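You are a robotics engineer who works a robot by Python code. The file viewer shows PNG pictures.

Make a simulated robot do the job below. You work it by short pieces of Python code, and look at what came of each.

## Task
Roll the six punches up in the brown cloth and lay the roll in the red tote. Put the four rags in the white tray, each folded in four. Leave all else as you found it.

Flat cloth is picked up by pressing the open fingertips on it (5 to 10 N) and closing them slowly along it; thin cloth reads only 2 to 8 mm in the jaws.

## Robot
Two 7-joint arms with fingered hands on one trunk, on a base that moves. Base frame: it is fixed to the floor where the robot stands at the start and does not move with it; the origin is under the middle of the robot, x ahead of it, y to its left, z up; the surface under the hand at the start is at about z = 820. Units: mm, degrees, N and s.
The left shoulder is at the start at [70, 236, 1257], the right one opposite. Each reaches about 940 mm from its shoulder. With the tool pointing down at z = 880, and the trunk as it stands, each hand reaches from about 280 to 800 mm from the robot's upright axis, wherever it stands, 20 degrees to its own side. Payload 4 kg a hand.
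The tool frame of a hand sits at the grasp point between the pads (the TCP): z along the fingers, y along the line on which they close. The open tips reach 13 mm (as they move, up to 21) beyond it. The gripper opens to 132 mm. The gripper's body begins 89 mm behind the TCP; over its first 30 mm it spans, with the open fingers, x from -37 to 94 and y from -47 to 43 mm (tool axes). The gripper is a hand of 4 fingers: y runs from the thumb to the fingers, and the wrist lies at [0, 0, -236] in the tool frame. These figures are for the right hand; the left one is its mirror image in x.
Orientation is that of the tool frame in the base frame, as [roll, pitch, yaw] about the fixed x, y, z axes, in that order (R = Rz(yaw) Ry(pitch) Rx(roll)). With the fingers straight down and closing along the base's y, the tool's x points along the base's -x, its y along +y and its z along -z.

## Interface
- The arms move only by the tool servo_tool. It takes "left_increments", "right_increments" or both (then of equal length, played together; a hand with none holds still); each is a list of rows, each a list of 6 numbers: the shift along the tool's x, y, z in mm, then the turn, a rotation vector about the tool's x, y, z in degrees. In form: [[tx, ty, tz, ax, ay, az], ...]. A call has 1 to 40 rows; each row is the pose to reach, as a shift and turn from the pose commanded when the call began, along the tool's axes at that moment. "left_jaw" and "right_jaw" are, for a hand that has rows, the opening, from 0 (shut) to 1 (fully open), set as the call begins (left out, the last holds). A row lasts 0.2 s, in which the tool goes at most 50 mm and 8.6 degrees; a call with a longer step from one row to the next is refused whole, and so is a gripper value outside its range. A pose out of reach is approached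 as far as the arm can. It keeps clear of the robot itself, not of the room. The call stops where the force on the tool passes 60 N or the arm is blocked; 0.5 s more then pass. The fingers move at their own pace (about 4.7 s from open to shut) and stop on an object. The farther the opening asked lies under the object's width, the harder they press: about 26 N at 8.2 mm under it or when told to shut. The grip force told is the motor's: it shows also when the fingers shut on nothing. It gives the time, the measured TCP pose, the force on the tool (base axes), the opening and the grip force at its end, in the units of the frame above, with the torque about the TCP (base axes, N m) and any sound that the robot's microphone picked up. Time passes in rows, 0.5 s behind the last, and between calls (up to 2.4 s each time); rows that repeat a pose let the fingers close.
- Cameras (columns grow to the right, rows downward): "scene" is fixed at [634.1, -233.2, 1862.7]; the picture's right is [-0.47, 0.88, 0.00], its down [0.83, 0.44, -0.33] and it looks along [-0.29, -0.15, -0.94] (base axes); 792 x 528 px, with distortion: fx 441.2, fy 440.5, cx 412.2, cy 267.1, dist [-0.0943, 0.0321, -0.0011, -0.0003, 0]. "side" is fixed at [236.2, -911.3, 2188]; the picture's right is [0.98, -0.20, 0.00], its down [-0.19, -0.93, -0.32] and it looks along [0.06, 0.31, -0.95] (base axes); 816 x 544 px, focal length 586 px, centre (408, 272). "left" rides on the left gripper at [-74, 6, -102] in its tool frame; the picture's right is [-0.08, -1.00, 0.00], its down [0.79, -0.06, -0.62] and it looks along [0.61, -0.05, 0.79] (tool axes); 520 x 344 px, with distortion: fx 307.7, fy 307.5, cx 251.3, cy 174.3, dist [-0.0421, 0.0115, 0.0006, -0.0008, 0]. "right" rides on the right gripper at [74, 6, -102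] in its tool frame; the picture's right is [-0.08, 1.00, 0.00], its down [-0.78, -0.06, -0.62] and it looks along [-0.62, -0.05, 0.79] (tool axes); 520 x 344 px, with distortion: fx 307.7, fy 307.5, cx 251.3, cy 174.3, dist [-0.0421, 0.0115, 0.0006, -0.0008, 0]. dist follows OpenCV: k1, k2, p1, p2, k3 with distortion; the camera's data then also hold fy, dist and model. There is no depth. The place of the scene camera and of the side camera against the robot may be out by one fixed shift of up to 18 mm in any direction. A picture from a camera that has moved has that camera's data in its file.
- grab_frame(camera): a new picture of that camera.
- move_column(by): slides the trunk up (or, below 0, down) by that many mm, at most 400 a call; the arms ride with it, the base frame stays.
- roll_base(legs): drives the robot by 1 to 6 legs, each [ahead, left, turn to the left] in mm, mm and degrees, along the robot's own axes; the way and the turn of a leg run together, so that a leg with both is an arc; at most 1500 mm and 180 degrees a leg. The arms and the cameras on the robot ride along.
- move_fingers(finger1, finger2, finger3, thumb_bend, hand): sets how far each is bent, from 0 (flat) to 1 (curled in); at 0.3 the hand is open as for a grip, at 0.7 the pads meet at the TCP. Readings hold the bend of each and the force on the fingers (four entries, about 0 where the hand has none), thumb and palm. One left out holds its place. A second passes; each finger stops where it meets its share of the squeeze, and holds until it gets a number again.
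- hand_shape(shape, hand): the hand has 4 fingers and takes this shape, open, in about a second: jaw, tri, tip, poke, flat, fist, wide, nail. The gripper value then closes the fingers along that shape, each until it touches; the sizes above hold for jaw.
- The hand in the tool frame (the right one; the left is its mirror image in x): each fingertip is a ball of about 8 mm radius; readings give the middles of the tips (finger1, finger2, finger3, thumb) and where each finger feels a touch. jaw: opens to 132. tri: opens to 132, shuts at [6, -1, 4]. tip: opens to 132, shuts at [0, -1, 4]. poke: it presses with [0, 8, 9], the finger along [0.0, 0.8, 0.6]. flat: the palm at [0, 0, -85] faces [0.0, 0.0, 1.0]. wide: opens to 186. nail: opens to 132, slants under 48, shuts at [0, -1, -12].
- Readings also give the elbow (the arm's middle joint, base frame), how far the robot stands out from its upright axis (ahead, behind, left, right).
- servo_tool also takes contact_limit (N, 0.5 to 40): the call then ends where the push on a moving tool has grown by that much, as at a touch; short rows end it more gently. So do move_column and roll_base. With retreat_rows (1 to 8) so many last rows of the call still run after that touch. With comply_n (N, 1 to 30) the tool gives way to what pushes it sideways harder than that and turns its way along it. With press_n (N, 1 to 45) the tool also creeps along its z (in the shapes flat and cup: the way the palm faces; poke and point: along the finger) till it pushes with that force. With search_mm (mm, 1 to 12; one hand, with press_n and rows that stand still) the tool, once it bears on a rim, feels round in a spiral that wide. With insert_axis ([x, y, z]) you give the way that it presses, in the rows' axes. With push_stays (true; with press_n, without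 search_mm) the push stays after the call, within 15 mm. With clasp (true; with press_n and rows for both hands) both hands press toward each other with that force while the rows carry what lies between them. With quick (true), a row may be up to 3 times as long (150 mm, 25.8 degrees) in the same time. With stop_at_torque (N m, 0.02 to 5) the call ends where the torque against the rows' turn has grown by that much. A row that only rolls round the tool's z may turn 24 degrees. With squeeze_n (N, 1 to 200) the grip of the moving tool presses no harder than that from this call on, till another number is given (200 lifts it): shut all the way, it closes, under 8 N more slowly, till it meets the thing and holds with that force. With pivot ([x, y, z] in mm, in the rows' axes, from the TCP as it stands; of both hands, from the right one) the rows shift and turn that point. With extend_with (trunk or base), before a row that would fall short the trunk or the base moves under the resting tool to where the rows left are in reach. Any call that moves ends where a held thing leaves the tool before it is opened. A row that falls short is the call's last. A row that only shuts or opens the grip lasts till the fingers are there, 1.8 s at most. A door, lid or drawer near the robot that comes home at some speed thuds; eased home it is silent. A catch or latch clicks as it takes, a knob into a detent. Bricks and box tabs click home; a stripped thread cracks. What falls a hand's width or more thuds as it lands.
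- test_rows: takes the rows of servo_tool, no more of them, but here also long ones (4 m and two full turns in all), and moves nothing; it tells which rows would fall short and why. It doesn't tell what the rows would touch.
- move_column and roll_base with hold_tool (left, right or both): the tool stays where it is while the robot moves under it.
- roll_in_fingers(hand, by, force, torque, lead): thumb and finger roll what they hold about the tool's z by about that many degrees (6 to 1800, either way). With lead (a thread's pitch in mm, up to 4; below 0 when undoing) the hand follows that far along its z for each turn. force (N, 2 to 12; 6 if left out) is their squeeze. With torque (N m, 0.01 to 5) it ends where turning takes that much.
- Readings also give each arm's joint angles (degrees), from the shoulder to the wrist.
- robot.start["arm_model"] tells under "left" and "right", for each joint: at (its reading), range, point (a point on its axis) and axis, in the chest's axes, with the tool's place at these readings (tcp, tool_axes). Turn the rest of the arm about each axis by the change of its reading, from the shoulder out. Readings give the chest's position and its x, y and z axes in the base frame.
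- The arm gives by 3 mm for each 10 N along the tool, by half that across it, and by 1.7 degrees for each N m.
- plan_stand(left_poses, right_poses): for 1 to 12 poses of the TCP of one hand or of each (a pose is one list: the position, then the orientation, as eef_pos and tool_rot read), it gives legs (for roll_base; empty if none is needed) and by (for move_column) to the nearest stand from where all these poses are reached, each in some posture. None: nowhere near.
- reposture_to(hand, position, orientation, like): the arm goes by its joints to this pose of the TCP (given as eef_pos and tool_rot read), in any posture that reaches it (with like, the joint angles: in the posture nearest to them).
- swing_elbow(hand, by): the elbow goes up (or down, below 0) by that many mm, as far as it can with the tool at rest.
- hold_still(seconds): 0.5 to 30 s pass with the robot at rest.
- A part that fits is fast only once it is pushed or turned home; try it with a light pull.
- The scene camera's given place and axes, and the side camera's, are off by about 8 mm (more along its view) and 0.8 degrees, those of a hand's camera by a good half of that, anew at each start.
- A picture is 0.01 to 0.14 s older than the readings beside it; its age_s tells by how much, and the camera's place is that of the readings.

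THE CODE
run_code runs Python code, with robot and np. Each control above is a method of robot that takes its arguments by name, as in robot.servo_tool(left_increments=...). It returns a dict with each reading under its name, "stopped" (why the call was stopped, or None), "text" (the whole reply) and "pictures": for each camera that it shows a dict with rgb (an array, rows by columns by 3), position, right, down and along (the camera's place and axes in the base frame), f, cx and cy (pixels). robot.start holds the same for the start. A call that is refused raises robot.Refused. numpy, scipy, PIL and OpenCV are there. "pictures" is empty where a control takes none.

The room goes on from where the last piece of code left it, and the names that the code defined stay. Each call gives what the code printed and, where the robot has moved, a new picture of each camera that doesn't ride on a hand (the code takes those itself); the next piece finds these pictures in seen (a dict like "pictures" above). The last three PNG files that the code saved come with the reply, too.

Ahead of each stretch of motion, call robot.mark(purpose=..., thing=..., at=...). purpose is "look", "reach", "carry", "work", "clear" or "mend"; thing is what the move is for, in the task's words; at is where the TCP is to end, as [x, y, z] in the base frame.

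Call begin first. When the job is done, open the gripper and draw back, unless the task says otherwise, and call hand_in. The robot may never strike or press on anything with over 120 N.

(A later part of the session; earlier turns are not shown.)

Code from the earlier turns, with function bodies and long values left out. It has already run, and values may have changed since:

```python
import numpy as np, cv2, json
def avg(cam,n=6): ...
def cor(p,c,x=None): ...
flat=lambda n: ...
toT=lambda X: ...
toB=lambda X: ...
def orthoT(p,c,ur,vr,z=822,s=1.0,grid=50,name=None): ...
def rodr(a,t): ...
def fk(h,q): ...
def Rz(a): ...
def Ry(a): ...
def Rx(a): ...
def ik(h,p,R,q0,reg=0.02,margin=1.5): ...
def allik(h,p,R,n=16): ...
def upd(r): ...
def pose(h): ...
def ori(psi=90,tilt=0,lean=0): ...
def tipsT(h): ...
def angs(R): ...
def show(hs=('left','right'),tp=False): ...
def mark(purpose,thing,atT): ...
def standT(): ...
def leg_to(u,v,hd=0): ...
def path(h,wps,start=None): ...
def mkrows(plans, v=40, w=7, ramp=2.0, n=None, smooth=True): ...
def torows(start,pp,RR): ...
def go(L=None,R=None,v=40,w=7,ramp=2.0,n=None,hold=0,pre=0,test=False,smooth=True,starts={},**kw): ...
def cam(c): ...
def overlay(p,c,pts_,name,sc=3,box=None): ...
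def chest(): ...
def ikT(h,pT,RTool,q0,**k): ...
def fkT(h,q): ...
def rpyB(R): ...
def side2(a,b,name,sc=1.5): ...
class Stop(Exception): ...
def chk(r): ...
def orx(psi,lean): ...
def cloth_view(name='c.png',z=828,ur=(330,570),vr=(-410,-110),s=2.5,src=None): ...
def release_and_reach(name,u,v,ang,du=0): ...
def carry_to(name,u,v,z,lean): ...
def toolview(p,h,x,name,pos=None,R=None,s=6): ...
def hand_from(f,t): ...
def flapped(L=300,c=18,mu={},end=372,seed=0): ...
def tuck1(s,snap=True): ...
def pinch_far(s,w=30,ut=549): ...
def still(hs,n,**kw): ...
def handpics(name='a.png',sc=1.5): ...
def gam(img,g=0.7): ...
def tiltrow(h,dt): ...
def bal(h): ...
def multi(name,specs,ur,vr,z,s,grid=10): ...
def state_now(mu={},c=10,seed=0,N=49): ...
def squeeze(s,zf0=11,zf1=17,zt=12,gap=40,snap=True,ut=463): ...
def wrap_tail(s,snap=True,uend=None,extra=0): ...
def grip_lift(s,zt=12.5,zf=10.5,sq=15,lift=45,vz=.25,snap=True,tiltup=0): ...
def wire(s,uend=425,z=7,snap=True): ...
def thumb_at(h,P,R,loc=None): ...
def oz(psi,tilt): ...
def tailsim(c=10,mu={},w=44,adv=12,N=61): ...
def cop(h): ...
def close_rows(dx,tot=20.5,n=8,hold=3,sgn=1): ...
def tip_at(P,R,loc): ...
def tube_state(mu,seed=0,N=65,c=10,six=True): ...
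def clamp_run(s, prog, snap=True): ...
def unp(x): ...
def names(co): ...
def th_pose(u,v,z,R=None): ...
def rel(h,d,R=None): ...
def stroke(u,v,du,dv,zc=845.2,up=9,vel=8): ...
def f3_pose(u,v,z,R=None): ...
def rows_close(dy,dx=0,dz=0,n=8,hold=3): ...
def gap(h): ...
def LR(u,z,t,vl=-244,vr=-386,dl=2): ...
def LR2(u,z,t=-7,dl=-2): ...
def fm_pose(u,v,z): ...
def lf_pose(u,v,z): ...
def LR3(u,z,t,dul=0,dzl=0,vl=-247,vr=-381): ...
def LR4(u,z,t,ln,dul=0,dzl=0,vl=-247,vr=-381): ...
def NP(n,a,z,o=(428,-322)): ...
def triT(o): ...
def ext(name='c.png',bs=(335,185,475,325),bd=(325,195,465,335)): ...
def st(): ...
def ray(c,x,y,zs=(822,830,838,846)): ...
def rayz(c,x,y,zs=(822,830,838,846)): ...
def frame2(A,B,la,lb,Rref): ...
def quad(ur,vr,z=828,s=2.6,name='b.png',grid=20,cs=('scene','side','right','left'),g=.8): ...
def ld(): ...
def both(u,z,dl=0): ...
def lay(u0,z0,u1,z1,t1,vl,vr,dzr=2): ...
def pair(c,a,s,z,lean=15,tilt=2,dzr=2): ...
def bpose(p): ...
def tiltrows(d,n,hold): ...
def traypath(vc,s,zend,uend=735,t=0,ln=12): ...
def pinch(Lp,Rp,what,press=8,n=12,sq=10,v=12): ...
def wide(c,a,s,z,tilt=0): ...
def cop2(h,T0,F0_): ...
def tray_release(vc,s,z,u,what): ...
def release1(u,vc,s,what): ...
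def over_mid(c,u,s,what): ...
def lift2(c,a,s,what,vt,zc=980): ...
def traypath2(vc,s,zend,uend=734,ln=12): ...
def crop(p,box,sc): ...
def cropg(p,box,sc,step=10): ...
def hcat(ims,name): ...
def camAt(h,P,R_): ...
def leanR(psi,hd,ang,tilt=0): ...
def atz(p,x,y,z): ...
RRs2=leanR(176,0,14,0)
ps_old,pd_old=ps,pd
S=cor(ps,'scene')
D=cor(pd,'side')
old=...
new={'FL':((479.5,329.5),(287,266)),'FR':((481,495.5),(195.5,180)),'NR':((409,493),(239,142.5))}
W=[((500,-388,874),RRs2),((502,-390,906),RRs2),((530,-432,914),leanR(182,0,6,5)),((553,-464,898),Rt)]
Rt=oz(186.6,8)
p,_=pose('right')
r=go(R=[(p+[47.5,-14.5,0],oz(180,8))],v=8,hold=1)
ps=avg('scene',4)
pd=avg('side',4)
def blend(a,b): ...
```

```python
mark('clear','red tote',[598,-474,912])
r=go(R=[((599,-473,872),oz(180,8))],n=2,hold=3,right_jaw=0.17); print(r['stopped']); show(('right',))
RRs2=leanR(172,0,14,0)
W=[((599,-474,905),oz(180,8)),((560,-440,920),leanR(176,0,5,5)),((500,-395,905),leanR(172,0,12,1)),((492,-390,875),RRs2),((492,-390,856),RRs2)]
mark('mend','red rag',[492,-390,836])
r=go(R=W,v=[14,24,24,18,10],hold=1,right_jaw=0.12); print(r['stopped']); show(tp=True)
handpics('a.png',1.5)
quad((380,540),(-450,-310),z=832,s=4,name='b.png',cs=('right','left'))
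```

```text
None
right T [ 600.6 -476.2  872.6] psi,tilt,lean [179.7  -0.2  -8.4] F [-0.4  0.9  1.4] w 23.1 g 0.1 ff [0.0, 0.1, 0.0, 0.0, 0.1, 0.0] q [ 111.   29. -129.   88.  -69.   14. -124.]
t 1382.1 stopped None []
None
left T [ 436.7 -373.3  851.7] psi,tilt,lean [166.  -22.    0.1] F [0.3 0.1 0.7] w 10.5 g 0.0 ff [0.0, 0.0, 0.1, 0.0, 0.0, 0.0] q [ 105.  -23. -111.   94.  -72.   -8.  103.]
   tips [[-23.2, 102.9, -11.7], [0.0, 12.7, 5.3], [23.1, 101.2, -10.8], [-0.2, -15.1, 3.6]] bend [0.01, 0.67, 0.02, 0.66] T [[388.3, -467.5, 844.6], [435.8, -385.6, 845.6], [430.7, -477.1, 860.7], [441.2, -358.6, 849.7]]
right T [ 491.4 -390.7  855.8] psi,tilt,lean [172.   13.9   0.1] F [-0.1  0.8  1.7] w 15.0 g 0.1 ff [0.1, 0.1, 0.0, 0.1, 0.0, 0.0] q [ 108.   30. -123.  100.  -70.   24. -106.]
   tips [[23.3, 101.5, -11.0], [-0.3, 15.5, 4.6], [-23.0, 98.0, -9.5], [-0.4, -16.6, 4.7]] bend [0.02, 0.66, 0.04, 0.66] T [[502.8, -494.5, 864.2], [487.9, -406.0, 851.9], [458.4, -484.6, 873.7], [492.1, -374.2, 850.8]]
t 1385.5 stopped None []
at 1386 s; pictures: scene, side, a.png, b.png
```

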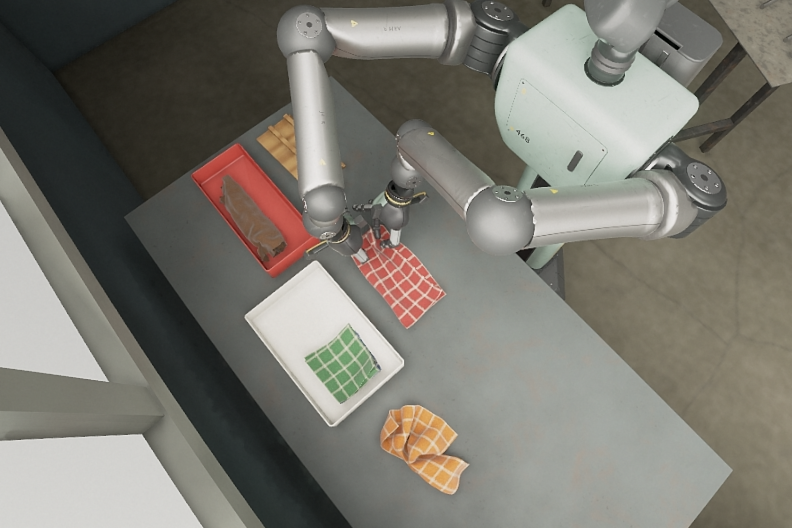

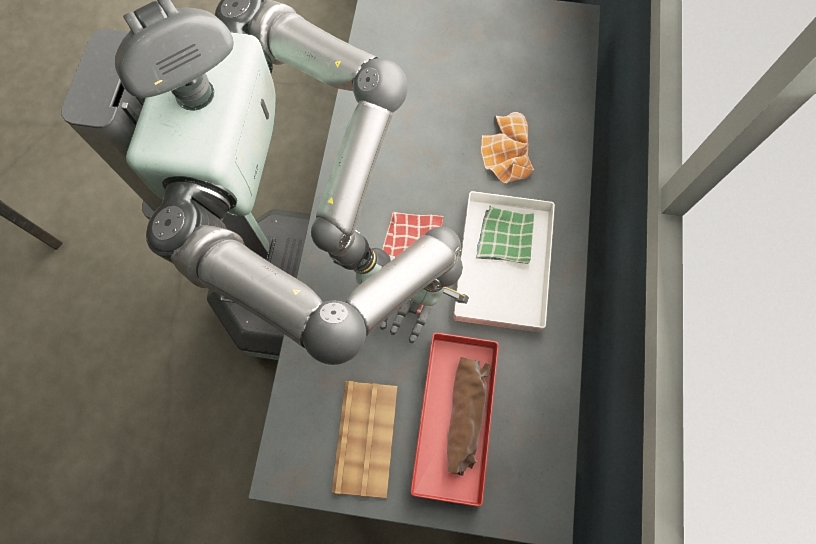

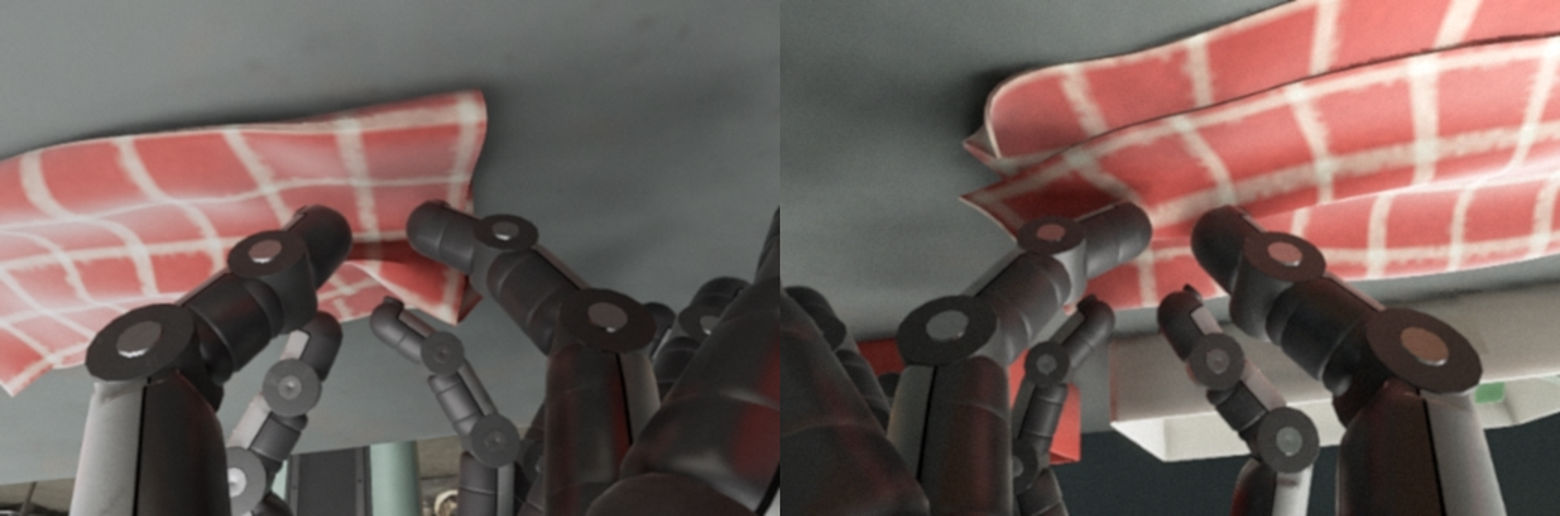

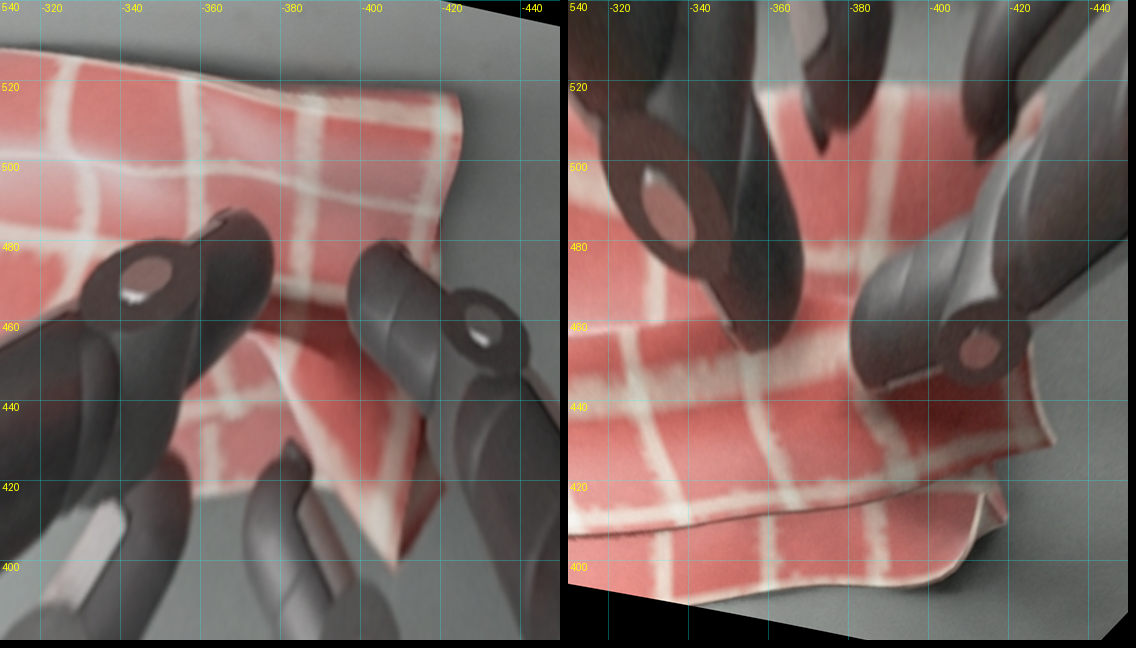

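```python
RLs=leanR(166,180,21,6)
r=go(L=[((436,-374,840),RLs)],R=[((492,-389,840),RRs2)],v=8); chk(r)
r=still(('right',),5,press_n=9,push_stays=True); chk(r)
r=still(('left',),4,press_n=4); chk(r); show(tp=True); print(cop('left'))
p,_=pose('left')
mark('mend','red rag',p+[-30,-5,0])
r=go(L=[(p+[-16,-3,0],RLs)],n=5,press_n=4); print(r['stopped']); show()
handpics('a.png',1.5)
```

```text
left T [ 437.1 -374.3  835.5] psi,tilt,lean [163.9 -19.2  -6. ] F [0.2 0.2 0.6] w 10.5 g 0.1 ff [0.0, 0.0, 0.1, 0.0, 0.0, 0.0] q [ 102.  -18. -112.   97.  -66.  -12.  100.]
   tips [[-23.2, 102.9, -11.7], [0.0, 12.7, 5.3], [23.1, 101.2, -10.8], [-0.2, -15.1, 3.6]] bend [0.01, 0.67, 0.02, 0.66] T [[385.2, -466.8, 839.5], [435.5, -387.0, 830.6], [428.0, -476.5, 854.6], [442.1, -360.0, 831.9]]
right T [ 491.  -388.3  835.2] psi,tilt,lean [172.1  13.7   0.2] F [0.5 0.1 8.9] w 16.0 g 0.1 ff [0.0, 0.0, 0.1, 0.1, 1.4, 0.0] q [ 105.   29. -123.   99.  -68.   22. -106.]
   tips [[23.3, 101.5, -11.0], [0.0, 14.9, 5.4], [-23.0, 98.0, -9.5], [-0.1, -17.3, 2.6]] bend [0.02, 0.65, 0.04, 0.65] T [[502.4, -492.1, 843.3], [487.7, -403.1, 830.4], [458.0, -482.3, 852.7], [492.6, -371.2, 832.2]]
t 1389.1 stopped None []
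[-53.8  25.1]
None
left T [ 424.  -377.7  833. ] psi,tilt,lean [163.9 -19.8  -6.2] F [2.4 0.7 5.4] w 11.6 g 0.1 ff [0.1, 0.0, 0.0, 0.1, 0.8, 0.0] q [ 102.  -19. -112.   98.  -66.  -13.  102.]
right T [ 490.5 -388.5  835.4] psi,tilt,lean [172.1  13.8   0.2] F [-0.7 -0.4  9.7] w 16.3 g 0.0 ff [0.0, 0.1, 0.0, 0.0, 2.5, 0.0] q [ 105.   29. -123.   99.  -68.   22. -106.]
t 1390.6 stopped None []
at 1391 s; pictures: scene, side, a.png
```

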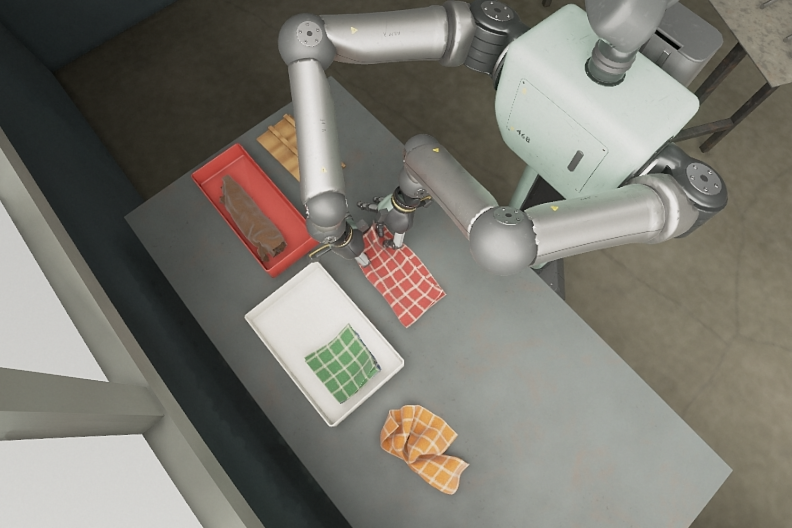

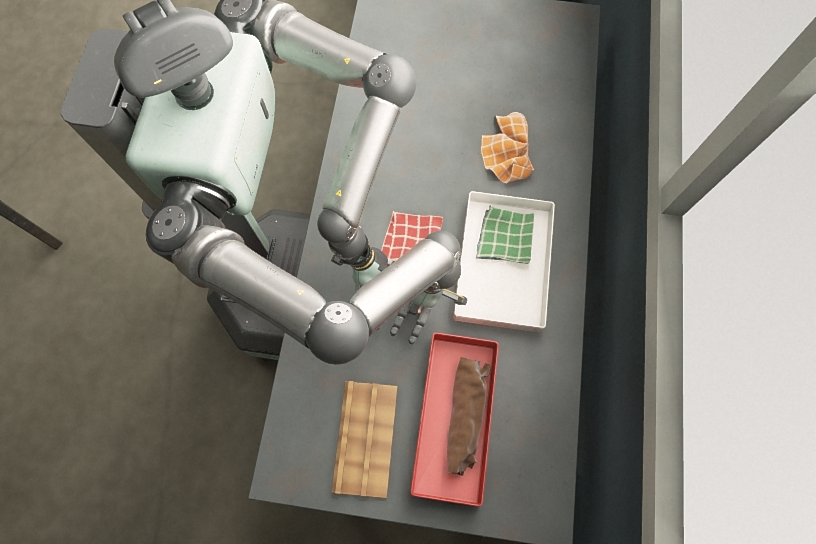

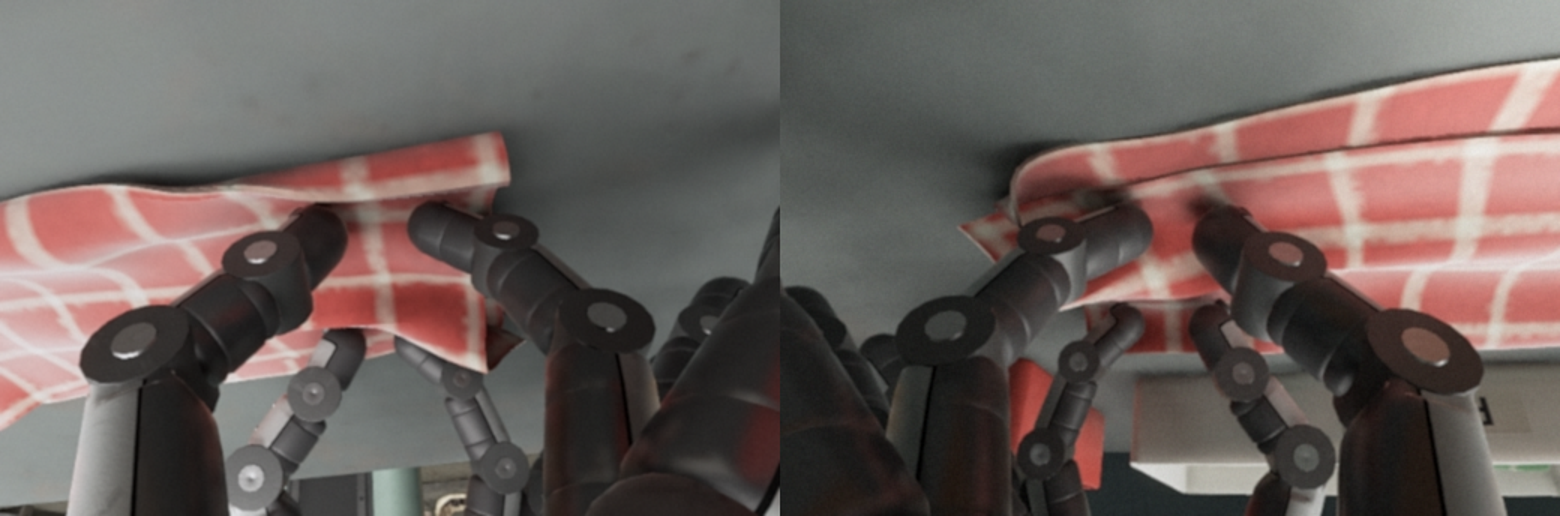

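```python
p,_=pose('left')
r=go(L=[(p+[-18,-4,0],RLs)],n=6,hold=1,press_n=4.5); print(r['stopped']); show(tp=True)
handpics('a.png',1.5)
quad((360,540),(-450,-310),z=828,s=4,name='b.png',cs=('right','left'))
```

```text
None
left T [ 406.7 -381.5  833.1] psi,tilt,lean [163.9 -19.9  -6.2] F [3.2 0.4 6.4] w 11.6 g 0.0 ff [0.0, 0.1, 0.0, 0.1, 0.0, 0.0] q [ 102.  -20. -111.  100.  -68.  -14.  105.]
   tips [[-23.2, 102.9, -11.7], [0.1, 13.0, 4.6], [23.1, 101.2, -10.8], [-0.2, -15.1, 3.6]] bend [0.01, 0.67, 0.02, 0.66] T [[354.9, -474.1, 836.8], [404.9, -394.5, 829.0], [397.5, -483.7, 852.4], [411.7, -367.2, 829.5]]
right T [ 490.6 -387.9  835.4] psi,tilt,lean [172.2  13.9   0.3] F [-2.1  1.2  8.1] w 16.7 g 5.9 ff [0.0, 0.0, 0.0, 0.1, 1.6, 0.0] q [ 105.   29. -123.   99.  -68.   22. -106.]
   tips [[23.5, 102.5, -12.2], [0.3, 15.4, 5.2], [-22.9, 99.3, -9.1], [-0.5, -17.1, 2.7]] bend [0.01, 0.66, 0.04, 0.65] T [[502.6, -492.7, 844.4], [487.6, -403.2, 830.7], [457.6, -483.3, 852.4], [491.8, -370.9, 832.4]]
t 1392.5 stopped None []
at 1393 s; pictures: scene, side, a.png, b.png
```

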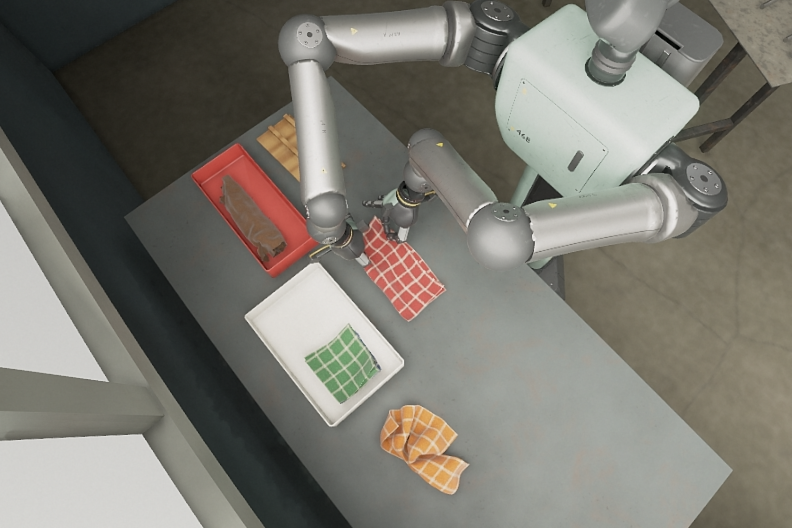

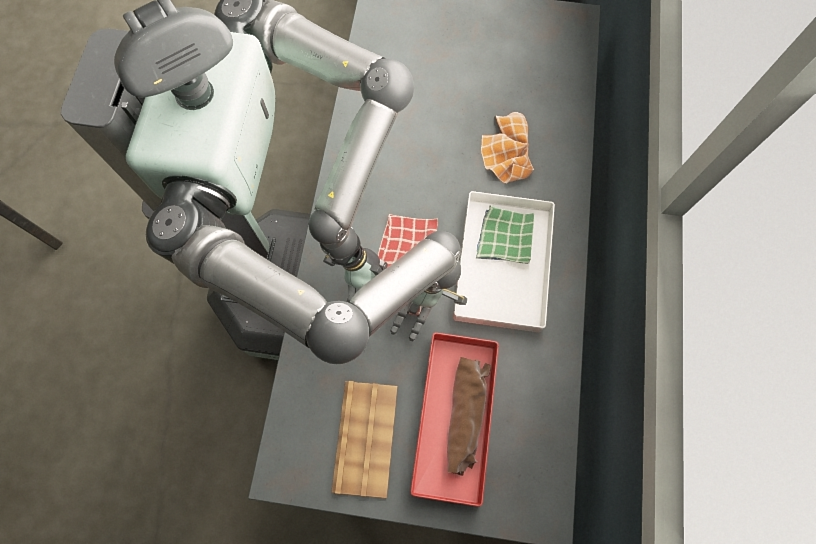

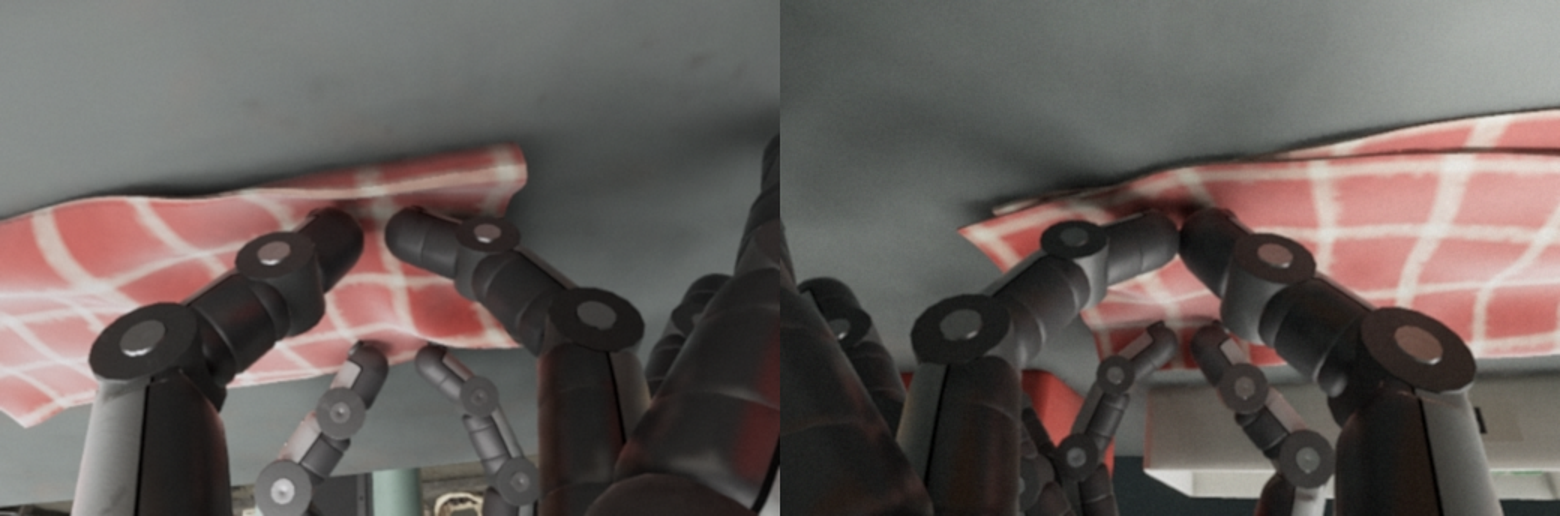

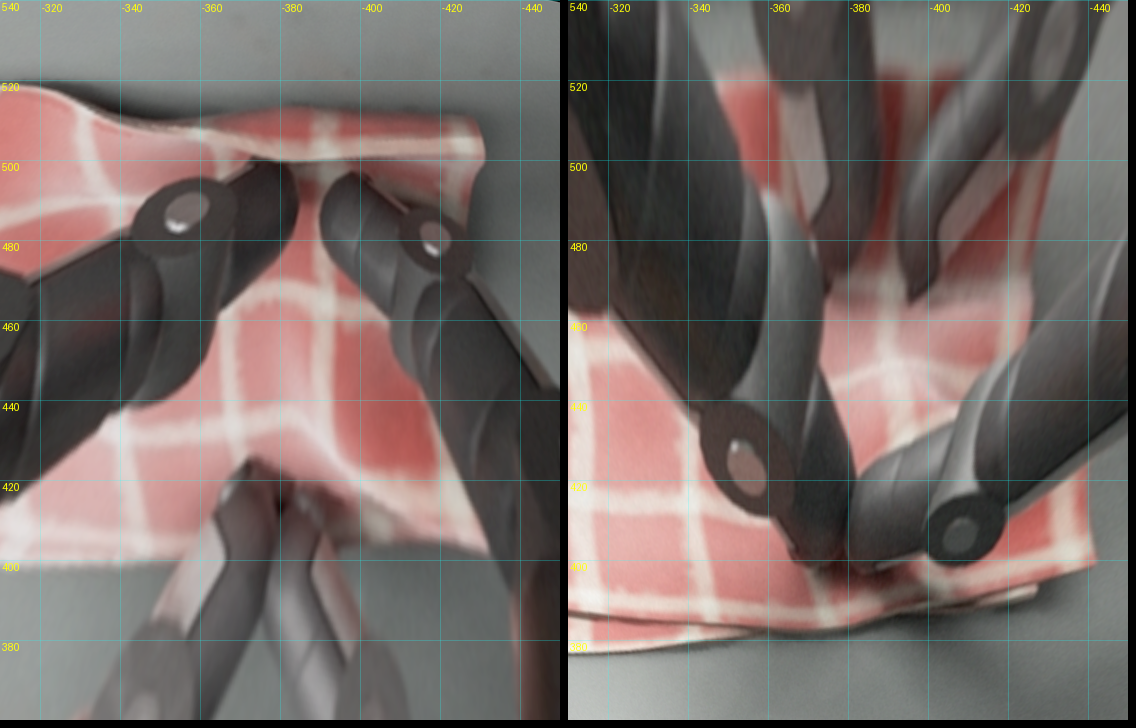

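```python
mark('clear','red rag',[500,-385,862])
pl_,_=pose('left'); pr_,_=pose('right')
r=go(L=[(pl_+[-1,0,3],RLs),(pl_+[-3,0,12],RLs)],R=[(pr_+[1,0,3],RRs2),(pr_+[3,0,14],RRs2)],n=4,hold=1,left_jaw=0.16,right_jaw=0.16); print(r['stopped']); st()
b=pair((452,-305),88,100,875,12,0)
pl_,_=pose('left'); pr_,_=pose('right')
Lw=[(pl_+[-3,8,24],leanR(168,180,18,4)),b[0]]; Rw=[(pr_+[4,8,26],leanR(173,0,13,0)),b[1]]
r=go(L=Lw,R=Rw,v=20,test=True)
mark('reach','red rag',[500,-305,837])
r=go(L=Lw,R=Rw,v=20,hold=1,left_jaw=0.27,right_jaw=0.27); print(r['stopped']); show()
handpics('a.png',1.5)
quad((360,560),(-460,-150),z=828,s=2.7,name='b.png')
```

```text
None
R [ 493. -389.  845.] [-0.1  0.7  1.6] 40.0 | L [0.4 0.1 0.2] 40.4 0.1 [[351.0, 848.0], [398.0, 840.0], [393.0, 864.0], [409.0, 838.0]]
8 rows: every row is in reach
left fingertips at the last pose, as now bent (base frame): [[214.0, -508.0, 882.0], [269.0, -440.0, 870.0], [256.0, -524.0, 891.0], [284.0, -403.0, 871.0]]
right fingertips at the last pose, as now bent (base frame): [[353.0, -563.0, 883.0], [360.0, -476.0, 870.0], [311.0, -545.0, 891.0], [375.0, -439.0, 872.0]]
None
left T [ 401.6 -303.2  874.5] psi,tilt,lean [178.2 -11.9  -0.2] F [ 0.3 -0.1  0.4] w 34.3 g 0.1 ff [0.0, 0.0, 0.0, 0.1, 0.0, 0.1] q [ 108.   -9. -107.  110.  -71.   -1.  116.]
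right T [ 501.6 -306.7  876.5] psi,tilt,lean [177.7  12.2   0.5] F [-0.1  0.7  1.5] w 34.0 g 0.0 ff [0.0, 0.1, 0.0, 0.0, 0.0, 0.0] q [ 107.   20. -118.   96.  -70.   26. -104.]
t 1397.0 stopped None []
at 1397 s; pictures: scene, side, a.png, b.png
```

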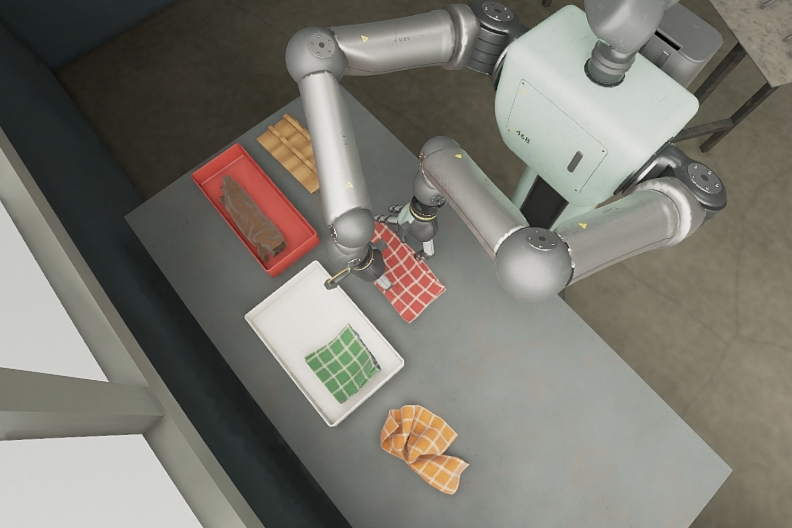

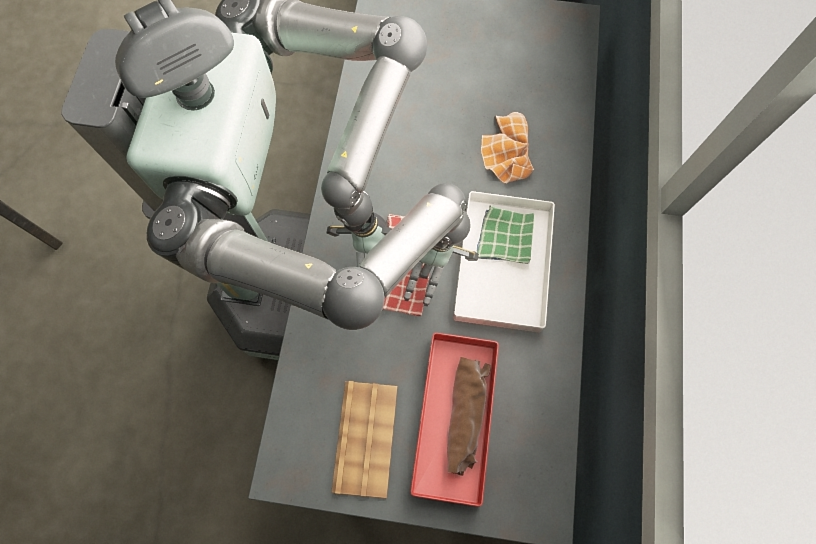

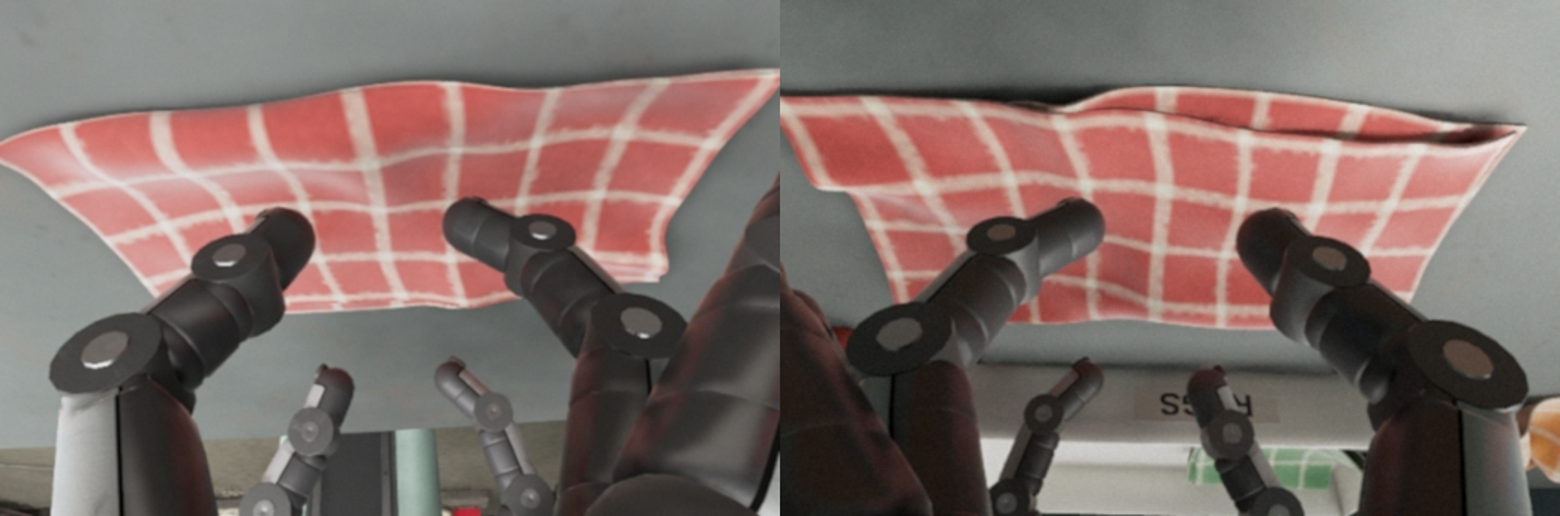

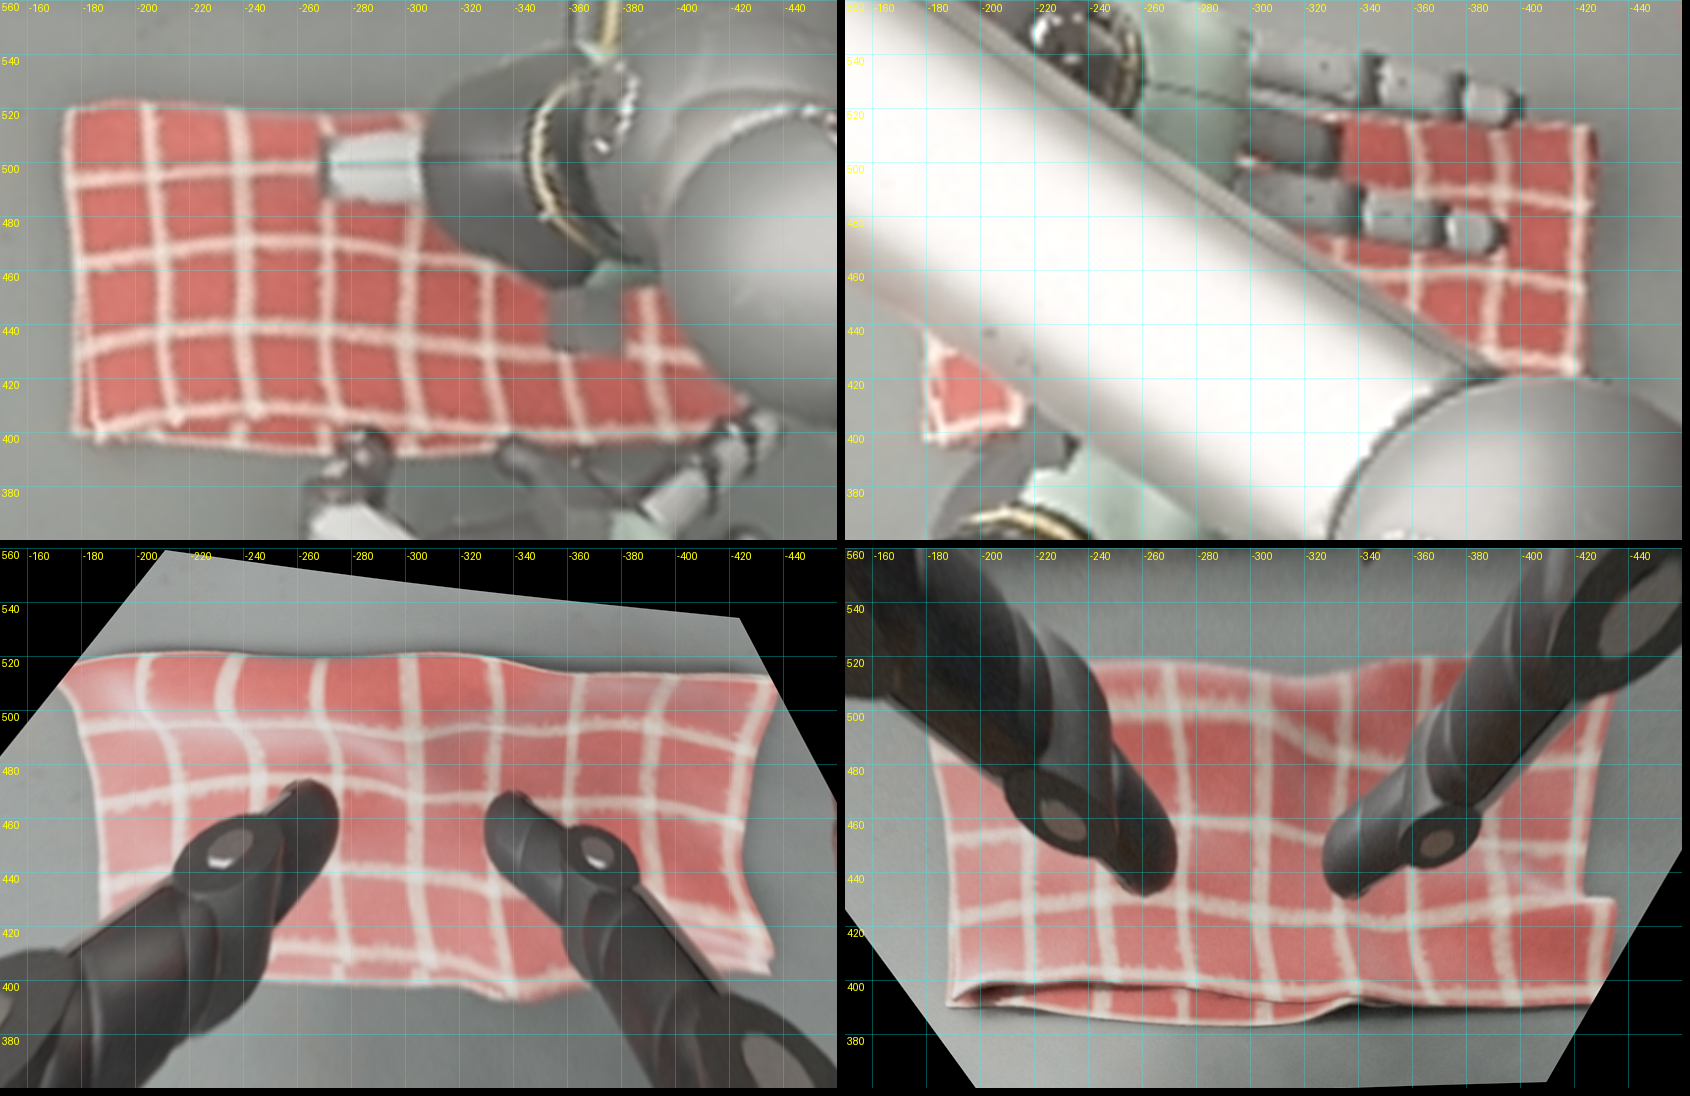

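```python
c=(460.5,-303.5); a=91.5; s=88
b=pair(c,a,s,835,12.5,tilt=-0.2)
pinch(b[0],b[1],'red rag',n=11)
handpics('a.png',1.5)
```

```text
cop [array([-2.3, -2.3]), array([17.5, 25.3])] [array([-1. ,  0.3, 10. ]), array([0.5, 0.5, 7. ])] [array([827.5, 831. ]), array([829.5, 830.7])]
gaps [18.3, 18.2]
left T [ 418.2 -304.9  833.8] psi,tilt,lean [-178.8  -12.6    0.3] F [-0.4  0.7  7.4] w 0.7 g 10.4 ff [0.0, 0.1, 0.1, 0.0, 0.0, 0.1] q [ 103.  -10. -112.  104.  -69.   -5.  115.]
right T [ 504.  -301.3  835.5] psi,tilt,lean [-178.6   12.6    0.1] F [-1.2  1.7  8.5] w 0.0 g 9.8 ff [0.5, 0.0, 0.0, 0.1, 2.3, 0.0] q [ 103.   18. -120.   92.  -67.   23. -108.]
t 1404.5 stopped None []
at 1405 s; pictures: scene, side, a.png
```

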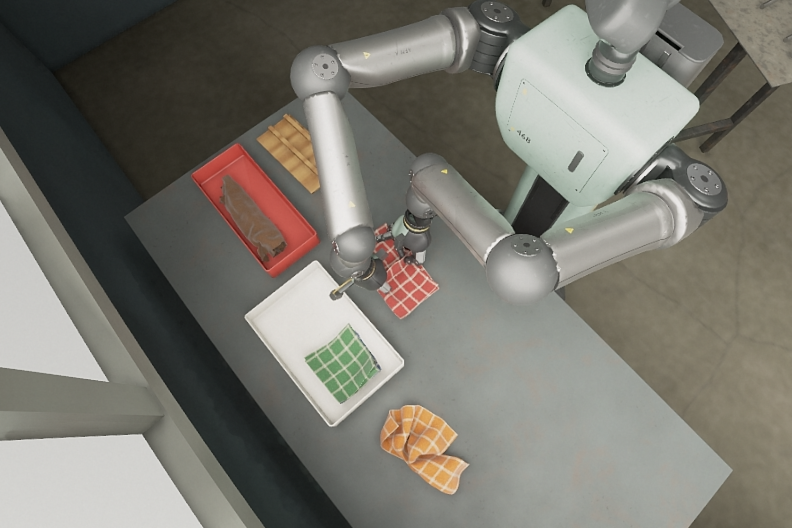

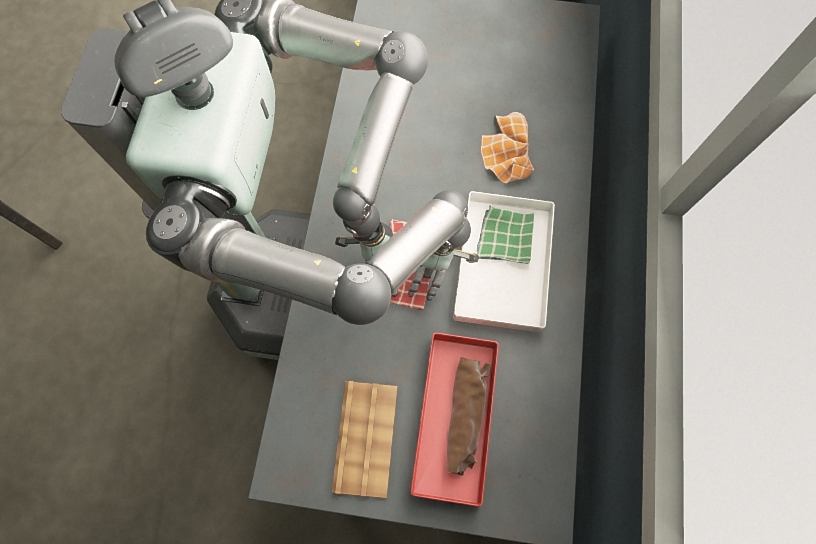

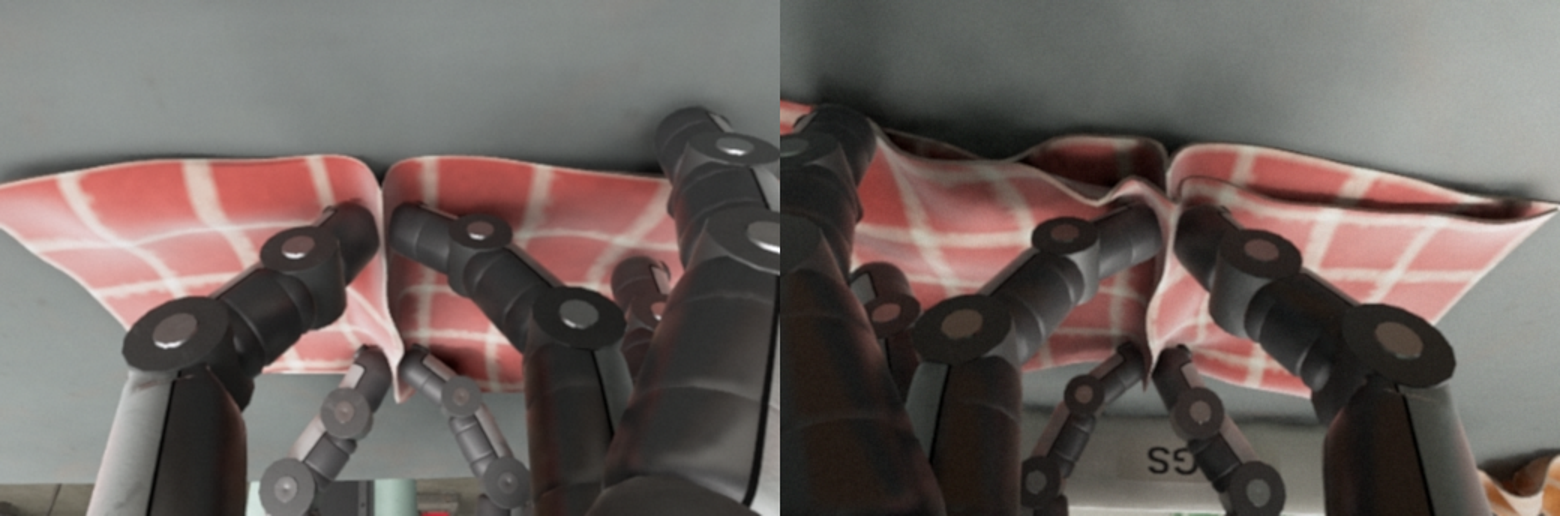

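```python
sv=standT()[1]; print(standT())
s=87
P=[pair(c,a,s,880,12.5,0),pair((c[0]+1,c[1]+1),a-2,s,945,12.5,0),pair((c[0]+8,c[1]+12),a*0.76,s,977,12.5,0),pair((487,c[1]+50),a*0.38,s-1,980,12.5,0),pair((505,sv-10),0,s-1,980,12.5,0)]
Lw=[p[0] for p in P]; Rw=[p[1] for p in P]
r=go(L=Lw,R=Rw,v=24,w=7,test=True)
if 'every row' in r['text']:
    mark('carry','red rag',[732,-378,858])
    r=go(L=Lw,R=Rw,v=24,w=7,squeeze_n=10,left_jaw=0,right_jaw=0); chk(r); st(); handpics('c.png',1.5)
    if gap('left')>15 and gap('right')>15:
        r=upd(robot.roll_base(legs=[leg_to(13,-328,0)])); print(r['stopped'],standT()); st(); show()
        handpics('a.png',1.5)
```

```text
(np.float64(10.10536248707994), np.float64(-203.72074427756422), np.float64(0.10000000000000142))
20 rows: every row is in reach
left fingertips at the last pose, as now bent (base frame): [[348.0, -284.0, 970.0], [407.0, -330.0, 972.0], [329.0, -325.0, 980.0], [424.0, -335.0, 973.0]]
right fingertips at the last pose, as now bent (base frame): [[305.0, -407.0, 970.0], [379.0, -409.0, 972.0], [321.0, -365.0, 980.0], [396.0, -415.0, 974.0]]
R [ 504. -258.  978.] [0.  1.9 1.5] 18.2 | L [ 0.1 -1.9  0.1] 18.3 10.1 [[426.0, 969.0], [495.0, 971.0], [421.0, 980.0], [514.0, 973.0]]
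None (np.float64(13.69448451420848), np.float64(-329.1183846184988), np.float64(0.1999999999999993))
R [ 507. -383.  978.] [0.1 1.7 1.7] 18.7 | L [ 0.2 -1.6  0.4] 18.3 10.1 [[429.0, 969.0], [498.0, 971.0], [423.0, 980.0], [516.0, 973.0]]
left T [ 506.8 -295.2  976.8] psi,tilt,lean [ 90.2  -0.2 -12.3] F [ 0.2 -1.6  0.4] w 0.0 g 10.1 ff [0.1, 0.0, 0.1, 0.0, 0.1, 0.0] q [ 124.   23. -118.  110.  -53.   24.    0.]
right T [ 507.2 -382.9  977.6] psi,tilt,lean [90.3  0.1 12.3] F [0.1 1.7 1.7] w 0.0 g 4.4 ff [0.0, 0.0, 0.0, 0.0, 0.0, 0.0] q [ 112.   30. -103.  110.  -69.   19.   -8.]
t 1412.9 stopped None []
at 1414 s; pictures: scene, side, c.png, a.png
```

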